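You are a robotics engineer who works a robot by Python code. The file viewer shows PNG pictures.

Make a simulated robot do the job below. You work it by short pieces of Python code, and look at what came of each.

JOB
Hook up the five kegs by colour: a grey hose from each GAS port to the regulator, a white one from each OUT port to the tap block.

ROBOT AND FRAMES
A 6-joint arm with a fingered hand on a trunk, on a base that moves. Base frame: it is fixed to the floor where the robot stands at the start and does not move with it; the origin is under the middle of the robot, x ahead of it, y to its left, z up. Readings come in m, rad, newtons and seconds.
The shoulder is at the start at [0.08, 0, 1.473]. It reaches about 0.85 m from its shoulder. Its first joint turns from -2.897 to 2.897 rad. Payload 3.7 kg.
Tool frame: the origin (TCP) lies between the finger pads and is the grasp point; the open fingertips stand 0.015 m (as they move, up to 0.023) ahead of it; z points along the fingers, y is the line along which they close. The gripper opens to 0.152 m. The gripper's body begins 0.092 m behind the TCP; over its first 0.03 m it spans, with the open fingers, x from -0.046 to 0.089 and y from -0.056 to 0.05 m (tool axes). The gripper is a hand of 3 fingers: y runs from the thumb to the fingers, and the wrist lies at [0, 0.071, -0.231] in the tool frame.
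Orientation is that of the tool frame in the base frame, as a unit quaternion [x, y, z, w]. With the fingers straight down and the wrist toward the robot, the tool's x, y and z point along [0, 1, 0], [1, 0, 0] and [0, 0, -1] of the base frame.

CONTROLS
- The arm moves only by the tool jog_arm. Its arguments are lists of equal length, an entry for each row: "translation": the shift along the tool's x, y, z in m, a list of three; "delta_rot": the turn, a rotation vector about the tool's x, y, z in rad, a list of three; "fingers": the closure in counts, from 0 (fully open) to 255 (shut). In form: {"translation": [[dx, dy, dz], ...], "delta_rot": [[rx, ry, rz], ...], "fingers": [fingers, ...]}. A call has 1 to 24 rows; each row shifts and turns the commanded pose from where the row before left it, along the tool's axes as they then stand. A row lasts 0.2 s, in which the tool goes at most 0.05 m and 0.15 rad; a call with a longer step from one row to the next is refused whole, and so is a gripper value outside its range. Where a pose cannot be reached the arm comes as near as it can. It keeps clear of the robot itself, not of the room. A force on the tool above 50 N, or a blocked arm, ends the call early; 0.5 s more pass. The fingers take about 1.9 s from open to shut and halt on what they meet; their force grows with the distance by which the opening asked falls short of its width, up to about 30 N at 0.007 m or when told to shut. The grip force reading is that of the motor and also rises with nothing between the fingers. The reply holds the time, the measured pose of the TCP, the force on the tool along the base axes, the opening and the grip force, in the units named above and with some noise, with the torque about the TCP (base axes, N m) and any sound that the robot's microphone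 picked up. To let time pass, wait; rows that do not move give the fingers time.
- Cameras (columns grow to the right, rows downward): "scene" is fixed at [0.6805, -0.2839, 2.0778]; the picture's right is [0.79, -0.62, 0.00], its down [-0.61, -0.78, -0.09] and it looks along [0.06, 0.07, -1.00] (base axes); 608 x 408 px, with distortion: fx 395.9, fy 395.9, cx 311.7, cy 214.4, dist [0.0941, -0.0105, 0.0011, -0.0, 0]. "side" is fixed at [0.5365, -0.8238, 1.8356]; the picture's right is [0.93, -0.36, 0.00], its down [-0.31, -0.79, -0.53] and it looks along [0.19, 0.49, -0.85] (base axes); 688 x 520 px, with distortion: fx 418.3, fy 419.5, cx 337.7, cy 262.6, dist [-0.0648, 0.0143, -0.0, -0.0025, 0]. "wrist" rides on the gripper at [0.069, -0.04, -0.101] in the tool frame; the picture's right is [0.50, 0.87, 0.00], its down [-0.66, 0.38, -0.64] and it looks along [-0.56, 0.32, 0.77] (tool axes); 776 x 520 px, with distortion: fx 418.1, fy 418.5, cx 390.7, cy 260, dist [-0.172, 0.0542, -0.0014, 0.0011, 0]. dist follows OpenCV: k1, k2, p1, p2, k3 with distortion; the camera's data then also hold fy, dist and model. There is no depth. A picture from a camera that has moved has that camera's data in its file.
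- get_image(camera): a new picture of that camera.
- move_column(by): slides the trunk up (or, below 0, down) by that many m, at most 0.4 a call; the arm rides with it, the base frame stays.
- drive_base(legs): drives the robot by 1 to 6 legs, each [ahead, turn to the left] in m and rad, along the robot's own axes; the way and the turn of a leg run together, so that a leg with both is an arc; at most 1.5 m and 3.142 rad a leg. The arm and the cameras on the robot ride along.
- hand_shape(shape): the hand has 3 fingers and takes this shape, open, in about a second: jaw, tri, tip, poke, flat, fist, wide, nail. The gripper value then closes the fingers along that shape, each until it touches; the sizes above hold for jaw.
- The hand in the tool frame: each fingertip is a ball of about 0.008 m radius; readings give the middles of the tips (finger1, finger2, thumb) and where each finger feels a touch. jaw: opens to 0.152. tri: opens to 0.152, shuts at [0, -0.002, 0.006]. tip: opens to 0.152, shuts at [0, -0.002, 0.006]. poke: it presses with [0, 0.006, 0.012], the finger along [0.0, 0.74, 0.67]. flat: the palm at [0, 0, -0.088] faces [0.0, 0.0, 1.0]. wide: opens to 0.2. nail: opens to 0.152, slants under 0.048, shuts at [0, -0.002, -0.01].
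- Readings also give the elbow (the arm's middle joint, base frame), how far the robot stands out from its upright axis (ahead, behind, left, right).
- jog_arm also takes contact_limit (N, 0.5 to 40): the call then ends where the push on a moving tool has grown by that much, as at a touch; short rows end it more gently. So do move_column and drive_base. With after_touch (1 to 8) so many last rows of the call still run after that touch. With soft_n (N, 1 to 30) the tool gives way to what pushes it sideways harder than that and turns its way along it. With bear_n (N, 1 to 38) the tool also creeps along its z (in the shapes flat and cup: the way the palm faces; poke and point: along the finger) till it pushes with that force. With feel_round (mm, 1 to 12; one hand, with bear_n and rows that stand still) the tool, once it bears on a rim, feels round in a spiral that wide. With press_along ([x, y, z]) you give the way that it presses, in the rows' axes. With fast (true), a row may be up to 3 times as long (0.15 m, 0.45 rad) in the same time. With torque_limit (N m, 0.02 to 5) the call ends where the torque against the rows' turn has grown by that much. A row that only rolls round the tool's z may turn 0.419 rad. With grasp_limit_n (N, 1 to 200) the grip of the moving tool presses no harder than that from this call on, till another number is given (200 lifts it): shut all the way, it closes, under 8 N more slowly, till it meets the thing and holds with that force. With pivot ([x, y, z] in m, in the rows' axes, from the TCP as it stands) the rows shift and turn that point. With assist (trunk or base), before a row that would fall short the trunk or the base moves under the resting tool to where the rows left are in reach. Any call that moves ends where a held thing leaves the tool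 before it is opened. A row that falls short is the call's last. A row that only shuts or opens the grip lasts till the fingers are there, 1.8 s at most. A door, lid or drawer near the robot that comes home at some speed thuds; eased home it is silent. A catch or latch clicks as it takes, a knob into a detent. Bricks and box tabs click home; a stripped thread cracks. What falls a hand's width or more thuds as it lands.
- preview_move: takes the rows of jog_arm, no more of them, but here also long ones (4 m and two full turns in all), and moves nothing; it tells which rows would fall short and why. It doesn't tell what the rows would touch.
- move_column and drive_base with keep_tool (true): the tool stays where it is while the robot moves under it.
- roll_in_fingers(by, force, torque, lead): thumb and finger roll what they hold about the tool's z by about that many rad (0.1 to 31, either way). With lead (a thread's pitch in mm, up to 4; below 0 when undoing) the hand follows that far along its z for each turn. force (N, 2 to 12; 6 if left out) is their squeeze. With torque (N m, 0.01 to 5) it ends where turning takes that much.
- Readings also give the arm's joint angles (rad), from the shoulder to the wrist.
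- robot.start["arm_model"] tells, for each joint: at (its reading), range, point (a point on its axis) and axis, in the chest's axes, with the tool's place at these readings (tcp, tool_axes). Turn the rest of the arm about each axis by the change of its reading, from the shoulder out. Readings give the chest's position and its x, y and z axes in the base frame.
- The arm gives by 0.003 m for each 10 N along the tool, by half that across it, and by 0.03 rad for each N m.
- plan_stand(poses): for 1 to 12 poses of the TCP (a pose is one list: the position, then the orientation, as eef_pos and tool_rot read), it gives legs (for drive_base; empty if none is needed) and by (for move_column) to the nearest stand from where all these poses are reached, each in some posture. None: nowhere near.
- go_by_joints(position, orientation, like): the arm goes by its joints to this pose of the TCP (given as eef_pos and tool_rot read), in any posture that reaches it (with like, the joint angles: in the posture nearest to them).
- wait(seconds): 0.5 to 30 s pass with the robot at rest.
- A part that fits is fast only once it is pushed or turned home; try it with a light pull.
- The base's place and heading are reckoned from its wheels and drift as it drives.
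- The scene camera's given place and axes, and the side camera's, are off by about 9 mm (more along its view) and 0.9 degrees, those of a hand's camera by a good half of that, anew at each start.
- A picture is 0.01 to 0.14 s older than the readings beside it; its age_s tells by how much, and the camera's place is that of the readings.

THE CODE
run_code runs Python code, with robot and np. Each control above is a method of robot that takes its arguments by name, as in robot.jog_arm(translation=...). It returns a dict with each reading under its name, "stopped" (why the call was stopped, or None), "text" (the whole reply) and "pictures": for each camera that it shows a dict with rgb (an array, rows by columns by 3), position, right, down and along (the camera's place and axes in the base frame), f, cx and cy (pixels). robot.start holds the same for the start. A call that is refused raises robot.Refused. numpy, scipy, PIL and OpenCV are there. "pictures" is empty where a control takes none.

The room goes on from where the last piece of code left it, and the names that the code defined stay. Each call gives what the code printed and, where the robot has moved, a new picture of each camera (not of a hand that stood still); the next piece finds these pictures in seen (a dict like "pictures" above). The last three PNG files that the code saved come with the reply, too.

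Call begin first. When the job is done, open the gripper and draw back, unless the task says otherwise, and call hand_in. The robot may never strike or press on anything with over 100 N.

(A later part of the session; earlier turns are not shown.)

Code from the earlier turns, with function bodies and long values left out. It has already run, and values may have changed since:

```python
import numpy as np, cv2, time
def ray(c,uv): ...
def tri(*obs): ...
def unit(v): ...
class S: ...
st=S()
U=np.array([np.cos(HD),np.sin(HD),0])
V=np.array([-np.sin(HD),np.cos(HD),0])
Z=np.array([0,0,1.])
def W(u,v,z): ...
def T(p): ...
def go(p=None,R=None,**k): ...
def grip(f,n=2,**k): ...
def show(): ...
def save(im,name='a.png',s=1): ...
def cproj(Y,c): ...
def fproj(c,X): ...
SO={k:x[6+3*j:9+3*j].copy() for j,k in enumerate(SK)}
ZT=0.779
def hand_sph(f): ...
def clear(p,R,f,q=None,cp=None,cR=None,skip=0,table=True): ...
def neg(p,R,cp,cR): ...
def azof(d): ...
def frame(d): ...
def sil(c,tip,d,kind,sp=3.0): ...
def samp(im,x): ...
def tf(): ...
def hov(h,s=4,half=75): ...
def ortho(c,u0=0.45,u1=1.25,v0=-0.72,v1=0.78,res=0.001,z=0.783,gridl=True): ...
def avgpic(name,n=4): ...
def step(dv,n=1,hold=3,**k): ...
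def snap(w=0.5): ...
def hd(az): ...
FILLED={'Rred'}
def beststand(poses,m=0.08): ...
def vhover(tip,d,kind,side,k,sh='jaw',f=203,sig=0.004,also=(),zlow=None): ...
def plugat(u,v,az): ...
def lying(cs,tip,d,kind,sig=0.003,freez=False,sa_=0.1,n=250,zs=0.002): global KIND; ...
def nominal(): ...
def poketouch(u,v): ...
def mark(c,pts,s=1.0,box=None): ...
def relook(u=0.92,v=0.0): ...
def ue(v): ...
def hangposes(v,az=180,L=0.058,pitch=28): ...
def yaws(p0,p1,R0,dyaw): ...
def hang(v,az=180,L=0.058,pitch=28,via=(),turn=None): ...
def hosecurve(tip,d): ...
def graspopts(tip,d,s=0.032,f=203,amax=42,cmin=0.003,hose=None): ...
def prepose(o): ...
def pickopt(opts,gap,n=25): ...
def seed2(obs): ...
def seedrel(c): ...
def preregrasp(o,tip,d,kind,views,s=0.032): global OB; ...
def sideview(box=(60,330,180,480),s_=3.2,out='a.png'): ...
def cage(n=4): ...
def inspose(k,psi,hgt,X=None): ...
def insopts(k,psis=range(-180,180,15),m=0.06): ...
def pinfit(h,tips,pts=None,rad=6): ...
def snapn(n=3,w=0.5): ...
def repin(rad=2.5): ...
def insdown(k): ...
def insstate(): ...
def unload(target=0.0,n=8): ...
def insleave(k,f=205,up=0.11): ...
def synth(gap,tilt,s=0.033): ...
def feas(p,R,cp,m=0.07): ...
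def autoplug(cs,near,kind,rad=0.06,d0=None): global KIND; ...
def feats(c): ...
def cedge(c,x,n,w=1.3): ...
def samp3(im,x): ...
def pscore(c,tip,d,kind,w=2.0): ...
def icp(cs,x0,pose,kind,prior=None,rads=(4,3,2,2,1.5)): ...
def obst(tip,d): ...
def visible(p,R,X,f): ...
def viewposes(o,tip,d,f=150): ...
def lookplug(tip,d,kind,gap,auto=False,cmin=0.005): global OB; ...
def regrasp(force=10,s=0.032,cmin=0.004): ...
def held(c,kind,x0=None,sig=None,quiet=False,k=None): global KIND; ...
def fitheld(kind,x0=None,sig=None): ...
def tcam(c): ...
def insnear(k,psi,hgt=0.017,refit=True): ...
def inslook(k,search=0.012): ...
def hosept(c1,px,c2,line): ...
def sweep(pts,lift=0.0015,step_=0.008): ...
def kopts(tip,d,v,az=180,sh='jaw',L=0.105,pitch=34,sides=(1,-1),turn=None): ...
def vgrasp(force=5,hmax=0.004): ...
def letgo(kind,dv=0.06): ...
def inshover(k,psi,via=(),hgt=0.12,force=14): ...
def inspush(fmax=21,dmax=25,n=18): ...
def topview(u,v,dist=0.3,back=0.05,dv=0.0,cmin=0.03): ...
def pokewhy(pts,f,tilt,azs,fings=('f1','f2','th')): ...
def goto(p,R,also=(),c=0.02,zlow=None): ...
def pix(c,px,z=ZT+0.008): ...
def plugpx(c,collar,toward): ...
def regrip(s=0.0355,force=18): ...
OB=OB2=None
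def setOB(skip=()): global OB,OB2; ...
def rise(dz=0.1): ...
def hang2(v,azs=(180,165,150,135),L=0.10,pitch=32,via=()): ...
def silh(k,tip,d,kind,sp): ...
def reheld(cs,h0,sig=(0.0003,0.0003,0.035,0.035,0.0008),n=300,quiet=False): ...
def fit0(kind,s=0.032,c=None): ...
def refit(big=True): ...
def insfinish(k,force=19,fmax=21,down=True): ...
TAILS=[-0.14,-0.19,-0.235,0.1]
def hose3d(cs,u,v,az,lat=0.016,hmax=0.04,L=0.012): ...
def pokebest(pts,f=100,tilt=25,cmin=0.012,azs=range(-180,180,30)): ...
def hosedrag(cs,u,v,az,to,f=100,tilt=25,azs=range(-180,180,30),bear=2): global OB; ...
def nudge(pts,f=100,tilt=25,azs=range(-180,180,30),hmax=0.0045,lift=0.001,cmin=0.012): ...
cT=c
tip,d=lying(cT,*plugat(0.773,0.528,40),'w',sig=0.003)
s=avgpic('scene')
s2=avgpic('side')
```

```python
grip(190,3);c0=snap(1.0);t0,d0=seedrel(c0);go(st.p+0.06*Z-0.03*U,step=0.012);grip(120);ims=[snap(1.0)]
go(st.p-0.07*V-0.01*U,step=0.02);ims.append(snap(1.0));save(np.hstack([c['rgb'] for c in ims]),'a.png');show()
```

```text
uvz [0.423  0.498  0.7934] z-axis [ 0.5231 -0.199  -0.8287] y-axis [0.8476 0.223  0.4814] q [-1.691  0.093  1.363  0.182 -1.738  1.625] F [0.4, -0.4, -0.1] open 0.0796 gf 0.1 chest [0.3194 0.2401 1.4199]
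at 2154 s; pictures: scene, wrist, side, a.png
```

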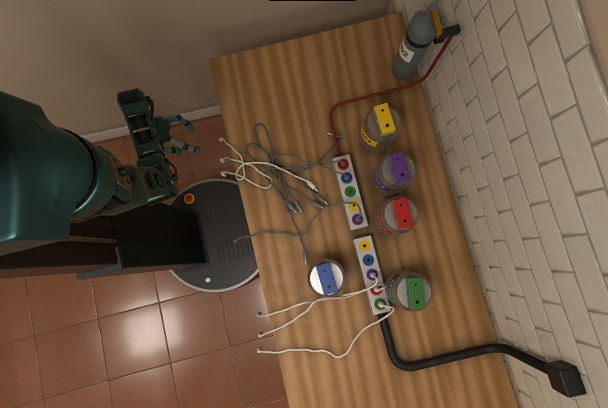

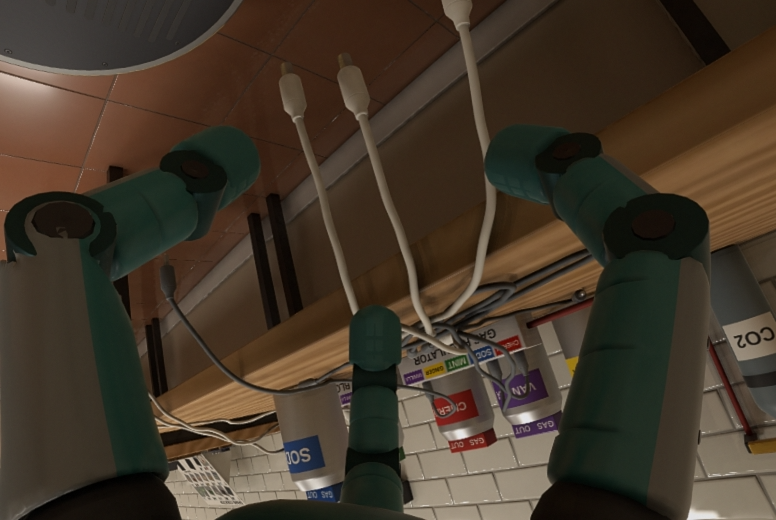

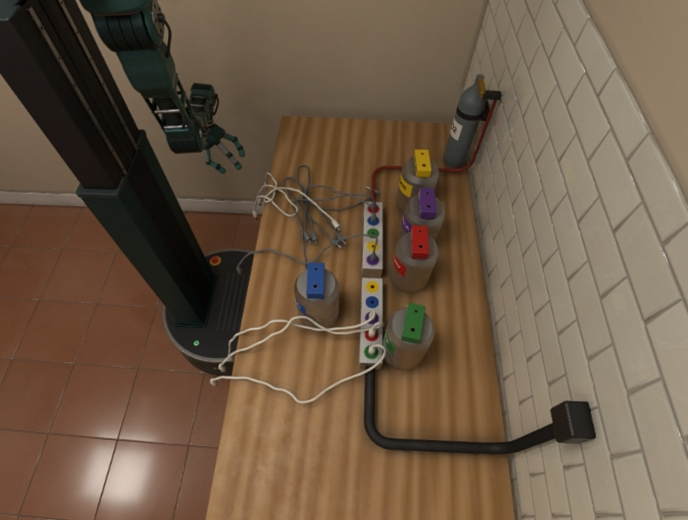

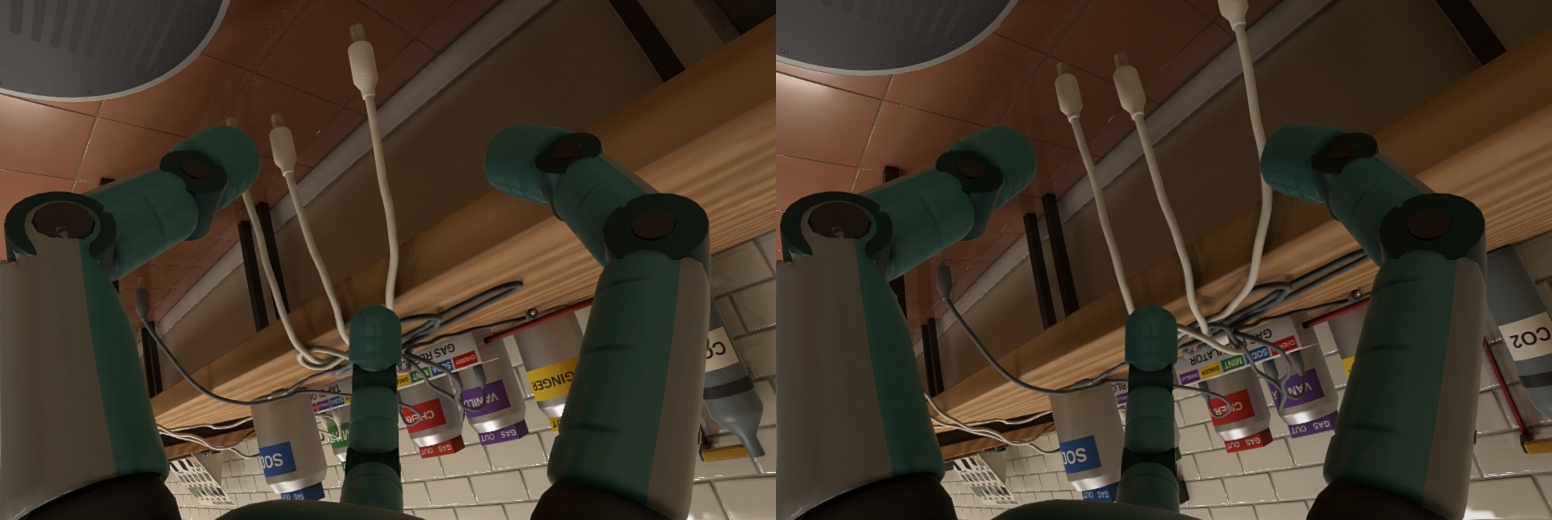

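```python
src='''
def trace(cs,tip,d,n=22,st_=0.01):
    for c in cs: feats(c)
    P=[tip-0.052*d];a=-d;rng=np.random.default_rng(1);ts=np.array([0.004,0.008,0.012,0.016,0.02])[:,None]
    for i in range(n):
        e1,e2=frame(a);g=np.arange(-0.7,0.71,0.05);A,B=np.meshgrid(g,g);D=a+A[...,None]*e1+B[...,None]*e2;D/=np.linalg.norm(D,axis=-1)[...,None]
        X=P[-1]+D[:,:,None]*ts;sc=-0.25*(A*A+B*B)
        for c in cs:
            e=unit(np.cross(a,P[-1]-c['position']));f=lambda im,o:samp(im,cproj((X+o*e-c['position'])@c['Rc'],c))
            m=c['pn']*(1-c['teal']);occ=f(c['teal'],0)
            r=(f(m,0)+f(m,0.0018)+f(m,-0.0018))/3-(f(m,0.0048)+f(m,-0.0048))/2+0.4*np.clip(np.abs(f(c['li'],0)-(f(c['li'],0.0048)+f(c['li'],-0.0048))/2),0,0.6)
            sc=sc+(r*(1-occ)+0.4*occ).mean(-1)/len(cs)
        j=np.unravel_index(sc.argmax(),sc.shape);a=D[j];P.append(P[-1]+st_*a)
        if T(P[-1])[0]>ue(T(P[-1])[1])+0.015 and P[-1][2]>ZT-0.01: break
    return np.array(P)
HOSE=None
def hosecurve(tip,d):
    if HOSE is not None:
        H=HOSE[1:]+(tip-0.052*d-HOSE[0]);a=H[-1]-H[-3];a[2]=0;a=unit(unit(a)+0.3*U);e=H[-1].copy();e[2]=max(e[2],ZT+0.004)
        return np.vstack([H,[e+a*x for x in (0.02,0.04,0.06)]])
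    b=tip-0.052*d;bt=T(b);h=unit([d[0],d[1],0]);k=max(0.0,(ue(bt[1])-bt[0])/max(0.3,-(h@U)));E=b-h*k;E[2]=ZT+0.004
    n=np.linalg.norm(E-b)/2.2;t=np.linspace(0.15,1,7)[:,None];P1=b-d*n;P2=E+h*n*0.7
    return np.vstack([(1-t)**3*b+3*t*(1-t)**2*P1+3*t*t*(1-t)*P2+t**3*E,[E-h*x for x in (0.02,0.04,0.06)]])
def drawplugs(cs,L,s=1):
    out=[]
    for c in cs:
        im=cv2.resize((255*(c['rgb']/255.)**0.75).astype(np.uint8),None,fx=s,fy=s)
        for t,d,kind,H in L:
            for x in sil(c,t,d,kind,3)[:,:2]: cv2.circle(im,(int(round(x[0]*s)),int(round(x[1]*s))),1,(255,255,0),-1)
            if H is not None:
                for x in fproj(c,H):
                    if np.isfinite(x).all(): cv2.circle(im,(int(round(x[0]*s)),int(round(x[1]*s))),2,(255,0,255),-1)
        out.append(im)
    return np.hstack(out)
'''
exec(src);open('/workdir/runs/start0/lib9.py','a').write(src)
P3=[]
for a0,b0,a1,b1 in (((277,116),(288,172),(344,56),(362,116)),((231,120),(243,180),(286,65),(298,118))):
    t,d=seed2([(ims[0],a0,b0),(ims[1],a1,b1)]);t,d=lying(ims,t,d,'w',sig=.002,freez=True,sa_=.08,zs=.002,n=200);P3.append((t,d,'w',trace(ims,t,d)))
b=tri((ims[0],(368,95)),(ims[1],(462,27)))[0];o_,dv=ray(ims[0],(356,26));t=o_+dv*((b-0.05*Z-o_)@dv);t,d=lying(ims[:1],b+0.052*unit(t-b),unit(t-b),'w',sig=.001,freez=True,sa_=.08,zs=.001,n=200);P3.append((t,d,'w',trace(ims,t,d)))
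for t,d,kd,H in P3: print(T(H[::3]).round(3).tolist())
save(drawplugs(ims,P3),'a.png')
```

```text
seed [0.4952 0.454  0.6303] len 0.049 err 0.0003 0.0002
fit score 0.85 rms 0.15 n 152 tip [0.4957 0.4528 0.6292] az 78.8 el -89.7 moved [ 0.6 -1.3 -1.1]
seed [0.4812 0.412  0.6054] len 0.063 err 0.0002 0.0037
fit score 0.48 rms 0.13 n 83 tip [0.4821 0.4108 0.6043] az -15.3 el -88.7 moved [ 0.9 -1.2 -1.1]
fit score 0.88 rms 0.10 n 86 tip [0.5037 0.5406 0.6214] az 105.2 el -78.0 moved [-8.2  5.8  8. ]
[[0.496, 0.452, 0.681], [0.477, 0.467, 0.698], [0.458, 0.482, 0.716], [0.438, 0.496, 0.734], [0.418, 0.512, 0.748], [0.399, 0.526, 0.766], [0.381, 0.542, 0.785], [0.363, 0.557, 0.803]]
[[0.481, 0.411, 0.656], [0.491, 0.404, 0.683], [0.502, 0.392, 0.708], [0.51, 0.387, 0.737], [0.52, 0.378, 0.764], [0.537, 0.358, 0.774], [0.555, 0.334, 0.775]]
[[0.507, 0.53, 0.672], [0.514, 0.518, 0.698], [0.524, 0.506, 0.723], [0.534, 0.494, 0.749], [0.539, 0.477, 0.773], [0.558, 0.456, 0.782]]
at 2154 s; pictures: a.png
```

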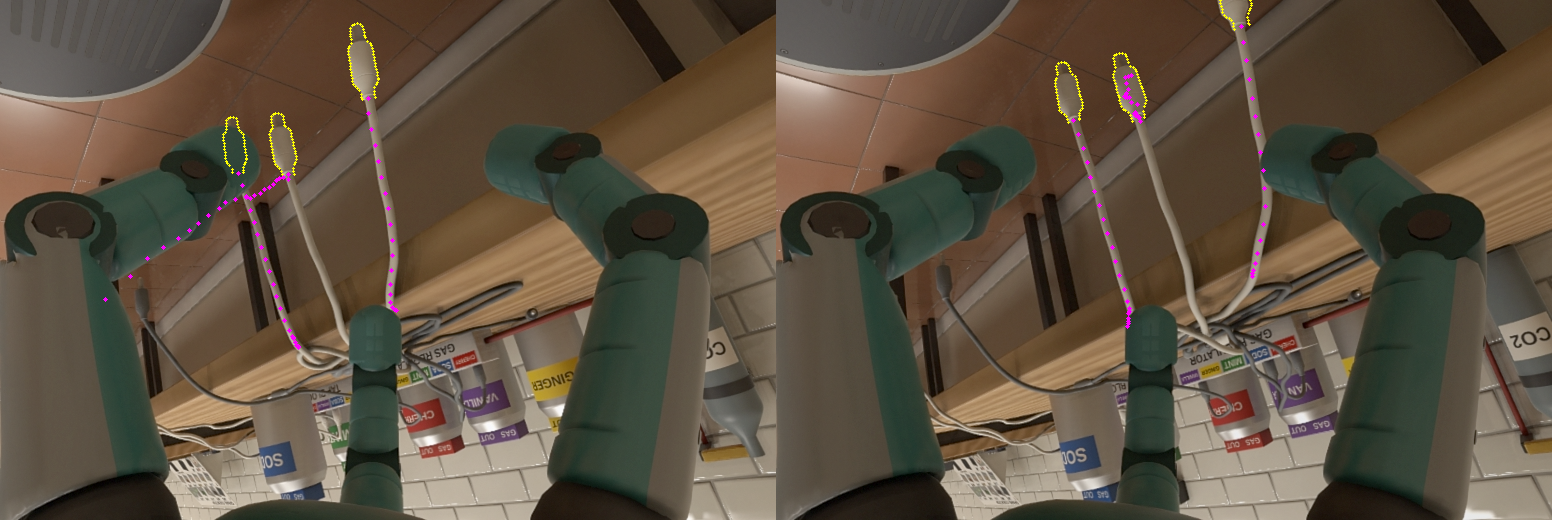

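```python
src='''
def trace(cs,tip,d,n=26,st_=0.01):
    for c in cs: feats(c)
    P=[tip-0.052*d];a=-d;ts=np.array([0.004,0.008,0.012,0.016,0.02])[:,None]
    for i in range(n):
        e1,e2=frame(a);g=np.arange(-0.7,0.71,0.05)*(1.5 if i==0 else 1);A,B=np.meshgrid(g,g);D=a+A[...,None]*e1+B[...,None]*e2;D/=np.linalg.norm(D,axis=-1)[...,None]
        X=P[-1]+D[:,:,None]*ts;L=[]
        for c in cs:
            los=unit(P[-1]-c['position']);e=np.cross(D,los);sn=np.linalg.norm(e,axis=-1);e=(e/sn[...,None])[:,:,None];f=lambda im,o:samp(im,cproj((X+o*e-c['position'])@c['Rc'],c))
            m=c['pn']*(1-c['teal']);occ=f(c['teal'],0)
            r=(f(m,0)+f(m,0.0018)+f(m,-0.0018))/3-(f(m,0.0048)+f(m,-0.0048))/2+0.4*np.clip(np.abs(f(c['li'],0)-(f(c['li'],0.0048)+f(c['li'],-0.0048))/2),0,0.6)
            L.append((r*(1-occ)+0.3*occ).mean(-1)-2*np.clip(0.3-sn,0,1))
        sc=0.5*np.mean(L,0)+0.5*np.min(L,0)-0.2*(A*A+B*B)-(1.0*np.clip(0.3-D[...,2],0,1) if P[-1][2]<ZT-0.025 else 0)-0.6*np.clip(-D@U-0.25,0,1)
        j=np.unravel_index(sc.argmax(),sc.shape);a=D[j];P.append(P[-1]+st_*a)
        if T(P[-1])[0]>ue(T(P[-1])[1])+0.012 and P[-1][2]>ZT-0.012 or P[-1][2]>ZT+0.03: break
    return np.array(P)
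def graspopts(tip,d,s=0.032,f=198,amax=42,cmin=0.003,hose=None,gaps=(90,210)):
    hose=hosecurve(tip,d) if hose is None else hose
    out=[];H=hand_sph(f);H2=hand_sph(188);G=tip-s*d;m=hose[np.argmin(np.abs(np.linalg.norm(hose-G,axis=1)-0.11))]-G
    h=unit(hose[-1]-hose[-3]);e=m-(m@d)*d;e1=-unit(e+0.02*unit(h-(h@d)*d+1e-6*U));e2=np.cross(d,e1)
    ob=None if OB2 is None else OB2[np.linalg.norm(OB2-G,axis=1)<0.3]
    for a1 in range(-5,43,4):
      for a2 in range(-24,25,6):
        z=unit(d-np.tan(np.radians(a1))*e1+np.tan(np.radians(a2))*e2);a=np.degrees(np.arccos(min(1,z@d)))
        if a>amax: continue
        g=unit(-e1-(-e1@z)*z)
        for gap in gaps:
          for ro in range(-45,46,15):
            t=np.radians(gap+ro);x=np.cos(t)*g-np.sin(t)*np.cross(z,g);R=np.array([x,np.cross(z,x),z]).T;p=G-0.0055*z;X=p+H[:,:3]@R.T
            ch=(np.linalg.norm(X[:,None]-hose[None],axis=2)-H[:,3:4]).min()
            if ch<0.006: continue
            c=clear(p,R,f)[0]
            if c<cmin: continue
            o=dict(a=a,gap=gap,ro=ro,a1=a1,a2=a2,c=c,p=p,R=R,co=0.05)
            if ob is not None and len(ob):
                p0=prepose(o)[0];o['co']=min((np.linalg.norm((pp+H2[:,:3]@R.T)[:,None]-ob[None],axis=2)-H2[:,3:4]).min() for pp in (p,(p+p0)/2,p0))
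                if o['co']<0.005: continue
            out.append(o)
    out.sort(key=lambda o:max(o['a'],11)+0.08*abs(o['ro'])-200*min(o['c'],0.012)-300*min(o['co'],0.016));return out
def pickopt(opts,gap,n=40):
    for o in [o for o in opts if o['gap']==gap][:n]:
        b=beststand([prepose(o)[:2],(o['p'],o['R'])],0.08)
        if b is not None:
            print('gap',gap,'a %.0f ro %d gapaz %.0f clr %.1f other %.1f'%(o['a'],o['ro'],azof(prepose(o)[2]),1000*o['c'],1000*o['co']),'stand',T(b[1]).round(2),'q',neg(o['p'],o['R'],b[1],st.cR).round(2));return o
    print('gap',gap,'none')
def plugob(t,d,H):
    a,b=frame(d);return np.vstack([[t-x*d+r for x in (0.005,0.02,0.035) for r in (0.005*a,-0.005*a,0.005*b,-0.005*b)],H])
def setOB(skip=(),extra=()):
    global OB,OB2
    L=[]
    for k in FILLED:
        if k in skip: continue
        L+=[SO[k]+h*Z for h in (0.015,0.04,0.065)]+[SO[k]+0.07*Z+0.025*hd(a) for a in (0,90,180,270)]
    for v in TAILS: L+=[W(0.535,v,z) for z in (0.78,0.75,0.72,0.69,0.66,0.63,0.6)]
    OB=OB2=np.vstack([np.array(L)]+[plugob(t,d,H) for t,d,kd,H in extra])
'''
exec(src);open('/workdir/runs/start0/lib9.py','a').write(src)
P3=[(t,d,kd,trace(ims,t,d)) for t,d,kd,H in P3];save(drawplugs(ims,P3),'a.png')
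for i in (1,0,2):
    setOB(extra=[x for j,x in enumerate(P3) if j!=i]);HOSE=P3[i][3];o=graspopts(*P3[i][:2],cmin=0.008);print(i,len(o));pickopt(o,90);pickopt(o,210)
```

```text
1 23
gap 90 a 25 ro 0 gapaz -44 clr 30.4 other 7.9 stand [0.24 0.24 1.42] q [-0.51 -0.12  0.84  1.   -0.83  0.35]
gap 210 a 25 ro 0 gapaz -44 clr 30.4 other 7.9 stand [0.28 0.24 1.42] q [-1.34 -0.02  0.82 -0.3  -1.22  0.26]
0 110
gap 90 a 12 ro 45 gapaz 10 clr 18.2 other 6.2 stand [0.32 0.24 1.42] q [-1.12  0.07  0.91  0.37 -1.33  0.8 ]
gap 210 a 12 ro 45 gapaz 10 clr 18.2 other 6.2 stand [0.24 0.24 1.37] q [-1.29  0.09  0.99 -0.76 -1.55 -0.73]
2 236
gap 90 a 12 ro 30 gapaz -9 clr 8.9 other 16.1 stand [0.32 0.24 1.42] q [-1.06  0.23  0.59  0.71 -1.01  0.69]
gap 210 a 12 ro 30 gapaz -9 clr 8.9 other 16.1 stand [0.32 0.24 1.37] q [-1.45  0.22  0.85 -0.44 -1.55 -0.32]
at 2154 s; pictures: a.png
```

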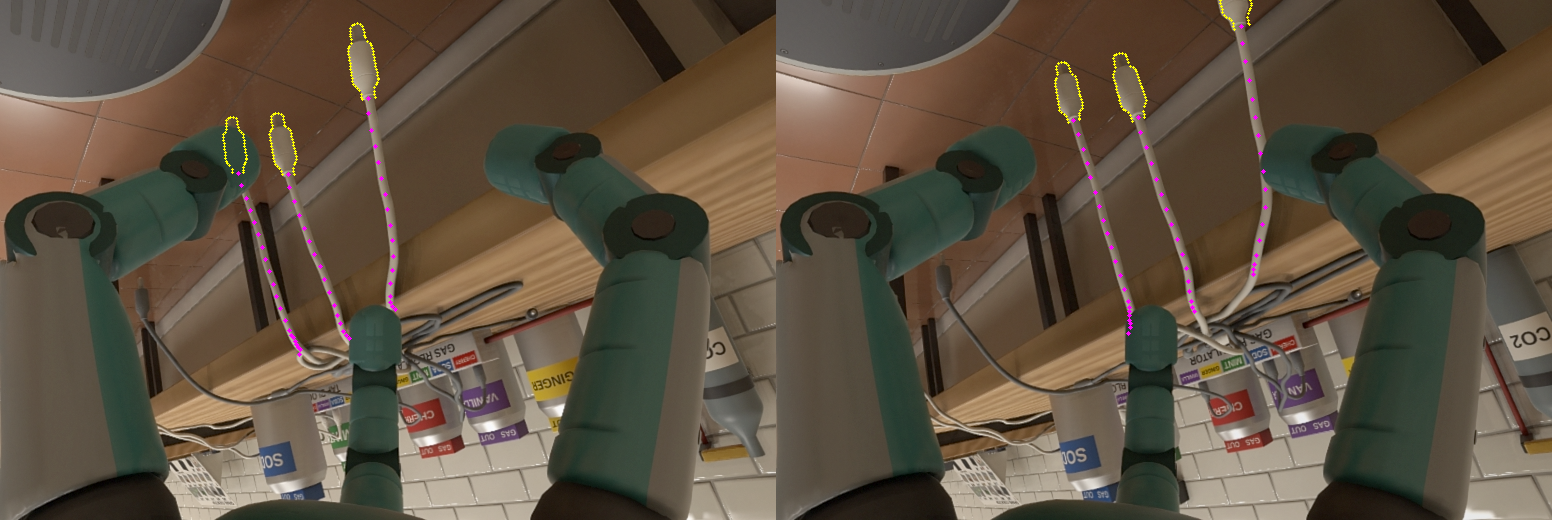

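```python
i=1;setOB(extra=[x for j,x in enumerate(P3) if j!=i]);HOSE=P3[i][3];tH,dH=P3[i][:2]
save(lookplug(tH,dH,'w',210,cmin=0.008),'a.png');print(st.fit)
```

```text
gap 210 a 25 ro 0 gapaz -44 clr 30.4 other 7.9 stand [0.28 0.24 1.42] q [-1.34 -0.02  0.82 -0.3  -1.22  0.26]
  stand -> [0.245 0.241 1.419]
fit score 0.85 rms 0.19 n 223 tip [0.4855 0.4064 0.6002] az -19.4 el -89.6 moved [ 3.3 -4.4 -4. ]
0.8492702
at 2164 s; pictures: scene, wrist, side, a.png
```

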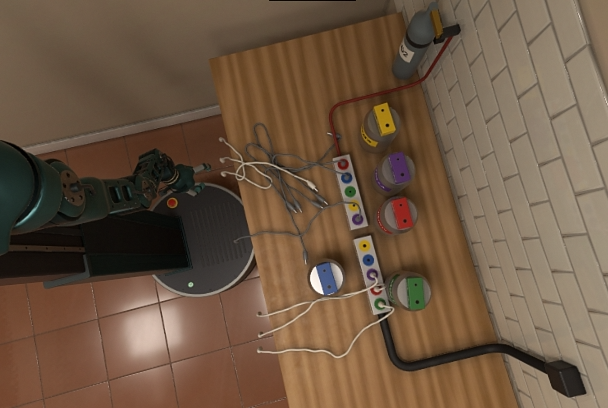

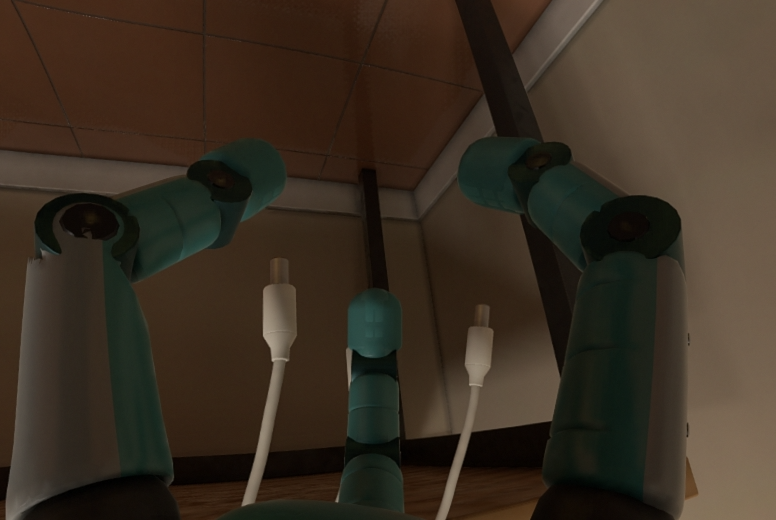

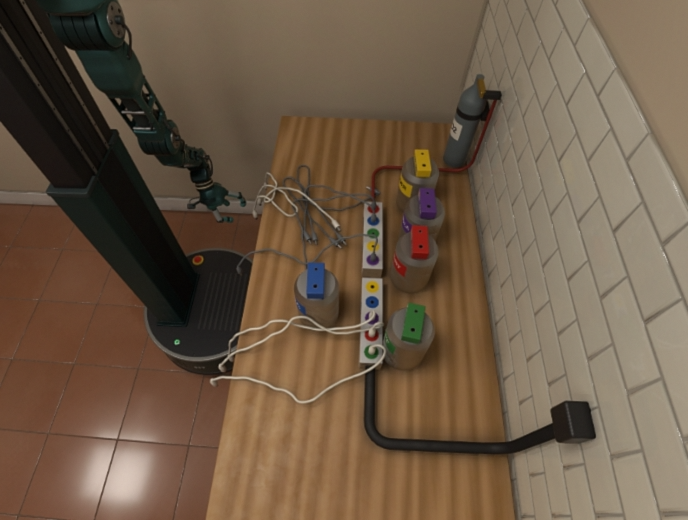

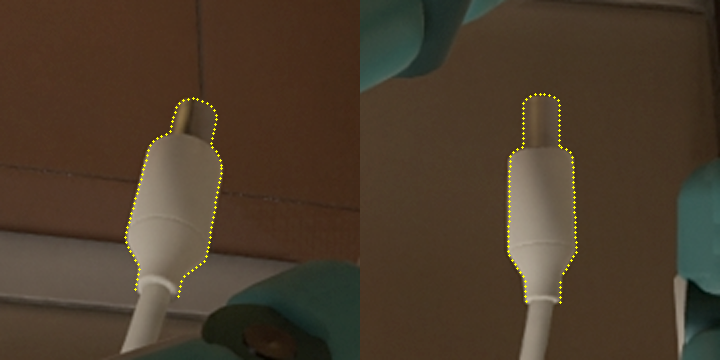

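```python
sh=(st.re['tip']-tH)*0.6;setOB(extra=[(t+sh,d,kd,H+sh) for j,(t,d,kd,H) in enumerate(P3) if j!=i])
ok=regrasp(10,s=0.033,cmin=0.008);print(ok)
if ok: h=fit0('w',0.033);save(hov(h),'b.png')
show()
```

```text
a 25 ro 0 clr 27.8
  f 255 r [12.1 17.3 14.8] z [6.  6.9 5.5] open 0.0126 gf 3.3 touch [[0.0037, 0.0021, 0.0078], [-0.0094, 0.0055, 0.007], [-0.0008, -0.0094, 0.0072]] F [ 0.   0.  -0.1]
cage centre [-3.9 -1.1] R 8.7 gaps [ 85. 117. 158.] gf 8.3
True
reheld: sc 58.3 rms 0.58 n 121 pin 33 centre -3.8 -1.5 tilt 24.3 -8.9 s 37.5 moved [-0.1  0.2  0.1]
uvz [0.4835 0.4037 0.6371] z-axis [ 0.3636  0.2219 -0.9047] y-axis [0.1766 0.9372 0.3008] q [-1.114  0.023  0.747 -0.384 -1.14   0.11 ] F [0.5, -0.1, -0.1] open 0.0122 gf 8.5 chest [0.242  0.241  1.4194]
at 2178 s; pictures: scene, wrist, side, b.png
```

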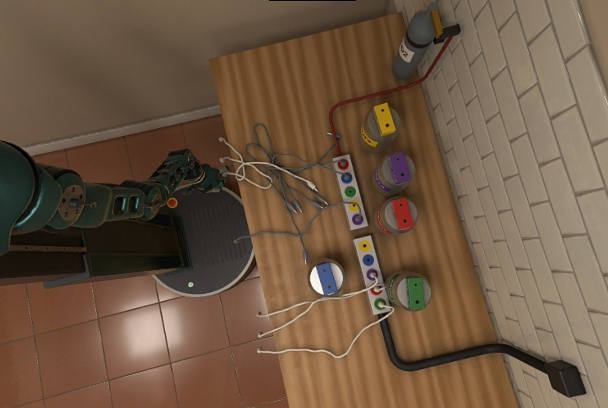

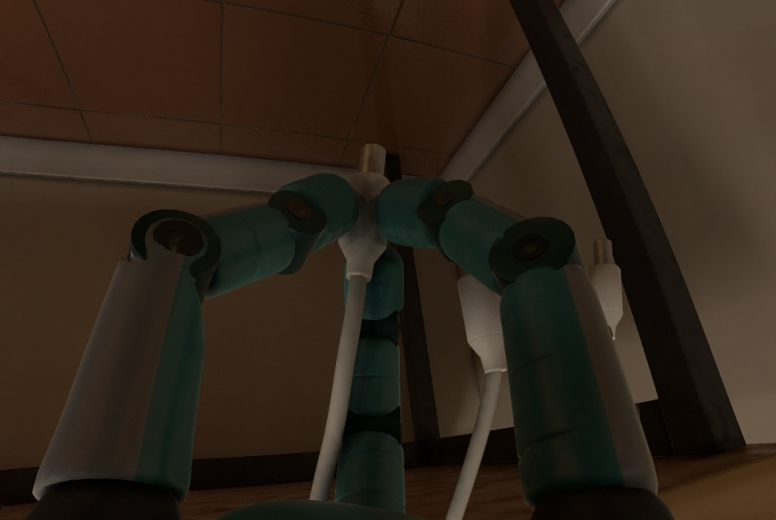

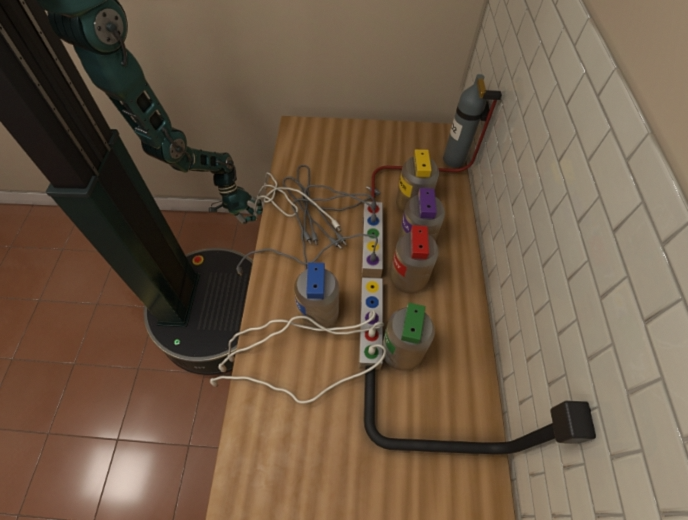

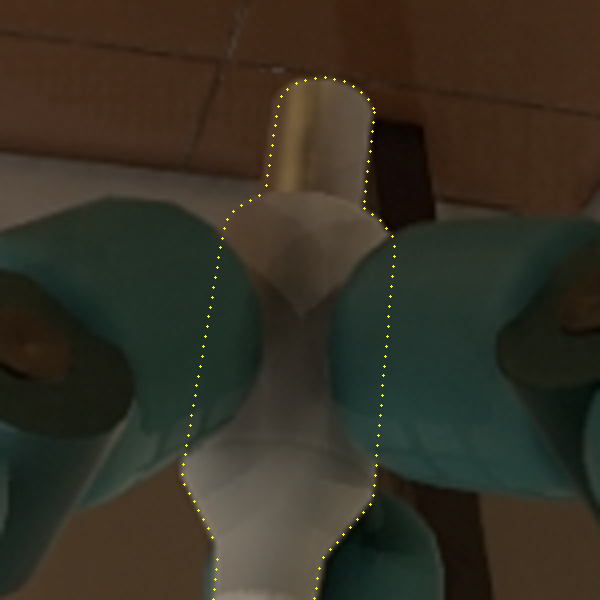

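```python
src='''
def recentre(kind,s=0.0325,force=10,gain=1.0):
    x=st.h['x'];e=gain*np.array([x[0],x[1]+0.0005,0])+(x[4]-s)*st.dT
    grip(200,3,grasp_limit_n=200);step(st.R@e,2,hold=5);snap(1.0);grip(255,4,grasp_limit_n=5);tc=st.r.get('touch')
    if tc is None or any(x is None for x in tc): print('no grip');return None
    grip(255,4,grasp_limit_n=force);g=cage();fit0(kind,s);nominal();return g
'''
exec(src);open('/workdir/runs/start0/lib9.py','a').write(src)
g=recentre('w');save(hov(st.h),'b.png');tf()
```

```text
cage centre [ 1.3 -0.5] R 8.5 gaps [121. 138. 101.] gf 7.4
reheld: sc 64.1 rms 0.57 n 149 pin 47 centre 1.4 -1.3 tilt 22.0 -3.1 s 32.6 moved [-0.  0.  0.]
  f 255 r [14.6 12.2 14.3] z [6.3 5.9 6. ] open 0.0116 gf 6.7 touch [[0.0092, 0.0029, 0.007], [-0.0067, 0.0022, 0.0032], [-0.0002, -0.009, 0.0072]] F [ 0.2 -0.1  0. ]
at 2188 s; pictures: scene, wrist, side, b.png
```

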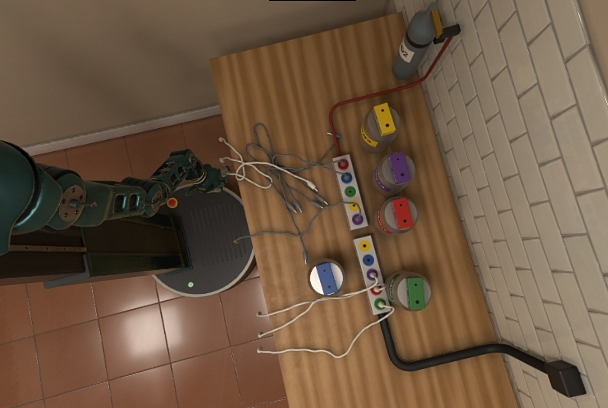

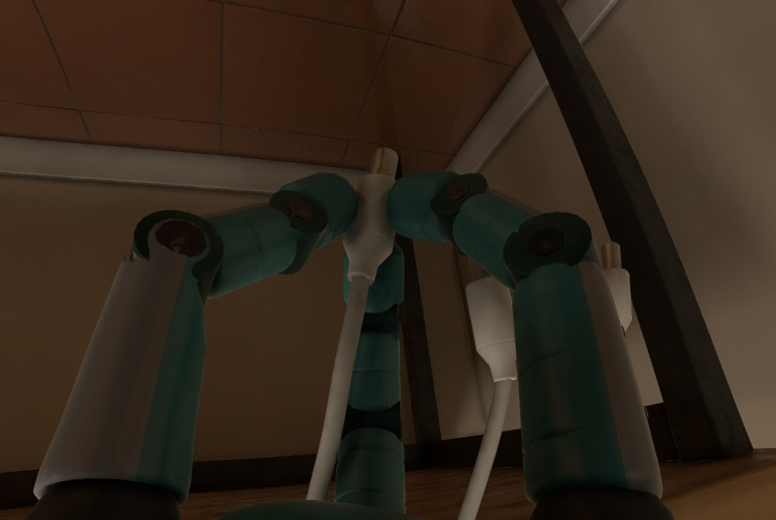

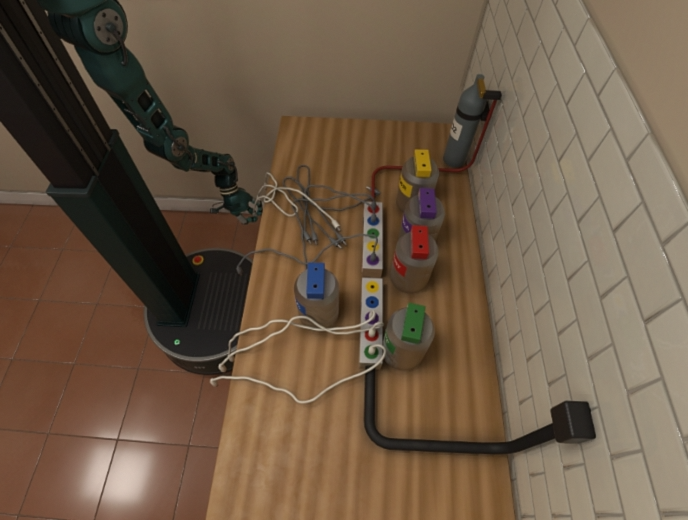

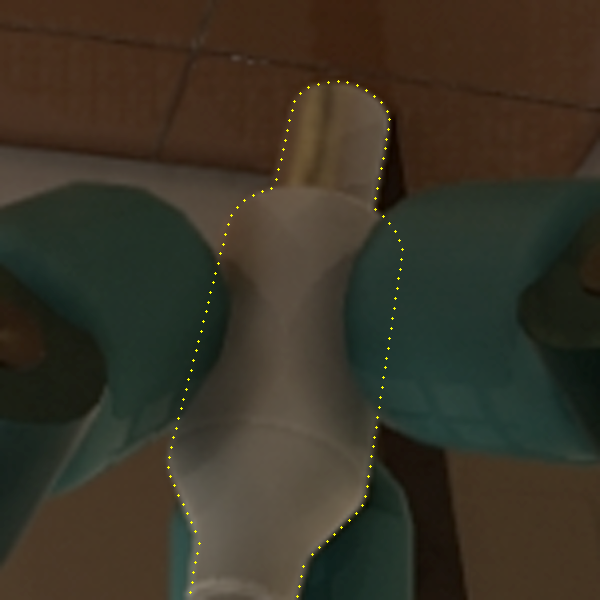

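```python
import subprocess
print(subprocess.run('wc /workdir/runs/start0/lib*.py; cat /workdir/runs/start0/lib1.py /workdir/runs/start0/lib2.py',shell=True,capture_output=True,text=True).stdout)
```

```text
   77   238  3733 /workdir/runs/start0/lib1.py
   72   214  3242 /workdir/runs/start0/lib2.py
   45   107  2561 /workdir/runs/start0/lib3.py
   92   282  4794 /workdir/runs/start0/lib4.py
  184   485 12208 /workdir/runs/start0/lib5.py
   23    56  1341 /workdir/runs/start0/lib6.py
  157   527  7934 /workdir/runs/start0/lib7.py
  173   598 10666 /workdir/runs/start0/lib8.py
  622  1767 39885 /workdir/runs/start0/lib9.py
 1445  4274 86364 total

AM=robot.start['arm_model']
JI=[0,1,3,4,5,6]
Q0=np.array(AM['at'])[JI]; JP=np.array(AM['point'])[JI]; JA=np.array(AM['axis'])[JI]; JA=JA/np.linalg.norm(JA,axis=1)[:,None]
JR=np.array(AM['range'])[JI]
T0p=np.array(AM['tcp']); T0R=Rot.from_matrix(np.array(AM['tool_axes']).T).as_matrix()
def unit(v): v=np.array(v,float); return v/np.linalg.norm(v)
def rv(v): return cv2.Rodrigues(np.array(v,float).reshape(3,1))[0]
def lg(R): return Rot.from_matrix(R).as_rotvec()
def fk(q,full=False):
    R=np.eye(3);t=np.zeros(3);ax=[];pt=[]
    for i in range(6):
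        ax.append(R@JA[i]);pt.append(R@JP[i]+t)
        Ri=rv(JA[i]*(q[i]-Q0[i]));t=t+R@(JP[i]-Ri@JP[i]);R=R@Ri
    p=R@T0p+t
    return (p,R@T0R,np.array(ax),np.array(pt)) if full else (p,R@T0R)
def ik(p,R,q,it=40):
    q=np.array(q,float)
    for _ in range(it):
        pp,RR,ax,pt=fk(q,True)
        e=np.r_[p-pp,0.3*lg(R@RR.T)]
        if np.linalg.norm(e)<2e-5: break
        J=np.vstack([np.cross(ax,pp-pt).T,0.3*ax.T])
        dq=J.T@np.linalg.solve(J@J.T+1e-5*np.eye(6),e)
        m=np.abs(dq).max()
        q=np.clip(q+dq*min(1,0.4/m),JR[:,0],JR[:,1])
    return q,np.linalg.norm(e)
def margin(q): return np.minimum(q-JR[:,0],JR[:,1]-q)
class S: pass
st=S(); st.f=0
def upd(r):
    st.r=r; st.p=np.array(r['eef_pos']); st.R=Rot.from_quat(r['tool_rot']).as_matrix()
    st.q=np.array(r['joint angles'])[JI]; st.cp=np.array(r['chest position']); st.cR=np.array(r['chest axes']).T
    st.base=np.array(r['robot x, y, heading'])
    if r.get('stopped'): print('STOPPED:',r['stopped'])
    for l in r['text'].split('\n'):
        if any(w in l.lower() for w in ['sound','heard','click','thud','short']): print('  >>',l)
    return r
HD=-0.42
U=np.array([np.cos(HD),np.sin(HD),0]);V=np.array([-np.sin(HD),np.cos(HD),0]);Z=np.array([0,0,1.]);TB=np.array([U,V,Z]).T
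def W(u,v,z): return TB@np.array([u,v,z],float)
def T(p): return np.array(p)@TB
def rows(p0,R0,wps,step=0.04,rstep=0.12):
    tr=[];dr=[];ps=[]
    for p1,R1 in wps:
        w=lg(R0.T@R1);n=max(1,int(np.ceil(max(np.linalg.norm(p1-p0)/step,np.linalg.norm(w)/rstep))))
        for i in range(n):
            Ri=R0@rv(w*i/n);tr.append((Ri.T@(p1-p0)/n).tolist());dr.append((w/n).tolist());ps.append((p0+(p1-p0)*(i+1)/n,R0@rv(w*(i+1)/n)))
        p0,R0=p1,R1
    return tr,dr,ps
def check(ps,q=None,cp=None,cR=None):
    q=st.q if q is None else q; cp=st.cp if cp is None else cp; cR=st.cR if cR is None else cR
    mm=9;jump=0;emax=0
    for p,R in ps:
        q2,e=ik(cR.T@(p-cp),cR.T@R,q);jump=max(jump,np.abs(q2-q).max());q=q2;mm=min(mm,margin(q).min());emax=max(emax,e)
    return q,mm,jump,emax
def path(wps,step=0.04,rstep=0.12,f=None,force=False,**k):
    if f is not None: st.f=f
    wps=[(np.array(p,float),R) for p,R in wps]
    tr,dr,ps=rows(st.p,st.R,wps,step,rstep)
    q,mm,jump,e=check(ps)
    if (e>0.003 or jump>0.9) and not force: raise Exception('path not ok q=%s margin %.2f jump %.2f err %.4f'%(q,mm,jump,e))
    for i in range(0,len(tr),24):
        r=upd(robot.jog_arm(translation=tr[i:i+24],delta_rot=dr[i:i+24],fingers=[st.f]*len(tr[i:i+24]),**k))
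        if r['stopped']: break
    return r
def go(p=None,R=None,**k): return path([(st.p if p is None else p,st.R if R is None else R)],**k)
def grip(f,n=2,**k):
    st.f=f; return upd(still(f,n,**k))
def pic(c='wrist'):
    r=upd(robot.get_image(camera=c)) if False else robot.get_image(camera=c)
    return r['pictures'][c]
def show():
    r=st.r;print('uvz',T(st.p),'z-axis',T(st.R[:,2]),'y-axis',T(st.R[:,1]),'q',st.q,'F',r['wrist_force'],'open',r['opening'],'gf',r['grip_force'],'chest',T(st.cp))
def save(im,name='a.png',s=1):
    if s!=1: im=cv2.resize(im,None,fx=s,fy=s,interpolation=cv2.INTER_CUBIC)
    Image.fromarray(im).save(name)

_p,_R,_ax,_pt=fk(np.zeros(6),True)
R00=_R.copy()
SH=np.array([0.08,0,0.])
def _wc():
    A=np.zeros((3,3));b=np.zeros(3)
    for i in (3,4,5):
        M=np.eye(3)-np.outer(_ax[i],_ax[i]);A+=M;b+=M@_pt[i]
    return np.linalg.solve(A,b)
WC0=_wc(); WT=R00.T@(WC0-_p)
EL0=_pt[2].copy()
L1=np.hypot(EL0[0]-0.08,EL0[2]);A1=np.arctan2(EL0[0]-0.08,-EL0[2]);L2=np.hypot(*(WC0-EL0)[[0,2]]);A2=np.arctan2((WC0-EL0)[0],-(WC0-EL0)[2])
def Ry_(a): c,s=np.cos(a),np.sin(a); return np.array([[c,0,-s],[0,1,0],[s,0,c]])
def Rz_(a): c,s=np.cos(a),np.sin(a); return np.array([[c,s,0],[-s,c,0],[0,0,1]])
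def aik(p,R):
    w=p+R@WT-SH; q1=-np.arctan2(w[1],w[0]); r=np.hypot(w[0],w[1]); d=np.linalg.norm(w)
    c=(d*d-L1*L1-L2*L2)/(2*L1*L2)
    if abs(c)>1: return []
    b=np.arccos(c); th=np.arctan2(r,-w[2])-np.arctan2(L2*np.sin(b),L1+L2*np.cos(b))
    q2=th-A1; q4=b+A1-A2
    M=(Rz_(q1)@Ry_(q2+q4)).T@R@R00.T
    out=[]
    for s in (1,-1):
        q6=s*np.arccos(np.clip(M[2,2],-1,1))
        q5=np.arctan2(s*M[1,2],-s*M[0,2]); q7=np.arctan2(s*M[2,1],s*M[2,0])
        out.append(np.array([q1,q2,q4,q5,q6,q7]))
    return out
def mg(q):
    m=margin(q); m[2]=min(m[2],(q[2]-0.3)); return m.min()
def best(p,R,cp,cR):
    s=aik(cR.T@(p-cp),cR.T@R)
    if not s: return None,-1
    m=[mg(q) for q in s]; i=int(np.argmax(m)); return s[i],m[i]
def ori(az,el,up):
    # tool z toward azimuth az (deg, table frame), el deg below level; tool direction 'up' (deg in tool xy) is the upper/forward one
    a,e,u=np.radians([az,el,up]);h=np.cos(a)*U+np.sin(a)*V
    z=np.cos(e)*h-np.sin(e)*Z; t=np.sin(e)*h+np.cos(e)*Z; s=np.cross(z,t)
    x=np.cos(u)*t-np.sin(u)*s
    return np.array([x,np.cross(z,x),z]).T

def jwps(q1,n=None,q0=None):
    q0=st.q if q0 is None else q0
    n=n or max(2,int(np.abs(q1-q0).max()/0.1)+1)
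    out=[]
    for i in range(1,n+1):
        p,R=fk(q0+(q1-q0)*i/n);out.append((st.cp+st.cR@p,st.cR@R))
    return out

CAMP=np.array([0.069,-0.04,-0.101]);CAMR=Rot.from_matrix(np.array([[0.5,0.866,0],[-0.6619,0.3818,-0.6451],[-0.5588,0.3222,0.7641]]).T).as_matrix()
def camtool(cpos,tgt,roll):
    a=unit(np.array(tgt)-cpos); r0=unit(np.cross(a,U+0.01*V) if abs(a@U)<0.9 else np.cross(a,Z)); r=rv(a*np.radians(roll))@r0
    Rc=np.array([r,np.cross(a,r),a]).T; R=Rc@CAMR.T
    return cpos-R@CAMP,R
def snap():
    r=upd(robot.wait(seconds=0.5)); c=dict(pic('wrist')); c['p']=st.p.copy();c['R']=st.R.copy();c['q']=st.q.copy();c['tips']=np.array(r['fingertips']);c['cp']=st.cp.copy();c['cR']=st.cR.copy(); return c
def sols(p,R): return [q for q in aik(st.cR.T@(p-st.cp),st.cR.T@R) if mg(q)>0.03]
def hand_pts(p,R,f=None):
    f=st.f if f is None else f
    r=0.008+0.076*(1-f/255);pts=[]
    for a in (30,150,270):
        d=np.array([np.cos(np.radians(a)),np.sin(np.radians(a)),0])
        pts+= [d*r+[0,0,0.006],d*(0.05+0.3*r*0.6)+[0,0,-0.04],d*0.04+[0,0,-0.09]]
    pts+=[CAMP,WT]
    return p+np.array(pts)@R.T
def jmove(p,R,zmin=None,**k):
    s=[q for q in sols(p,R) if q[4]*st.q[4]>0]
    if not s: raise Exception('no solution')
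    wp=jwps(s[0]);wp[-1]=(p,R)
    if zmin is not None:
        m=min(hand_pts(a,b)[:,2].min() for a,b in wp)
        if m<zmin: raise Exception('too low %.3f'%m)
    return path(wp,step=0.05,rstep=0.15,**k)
at 2188 s; pictures: none, as the robot has not moved
```

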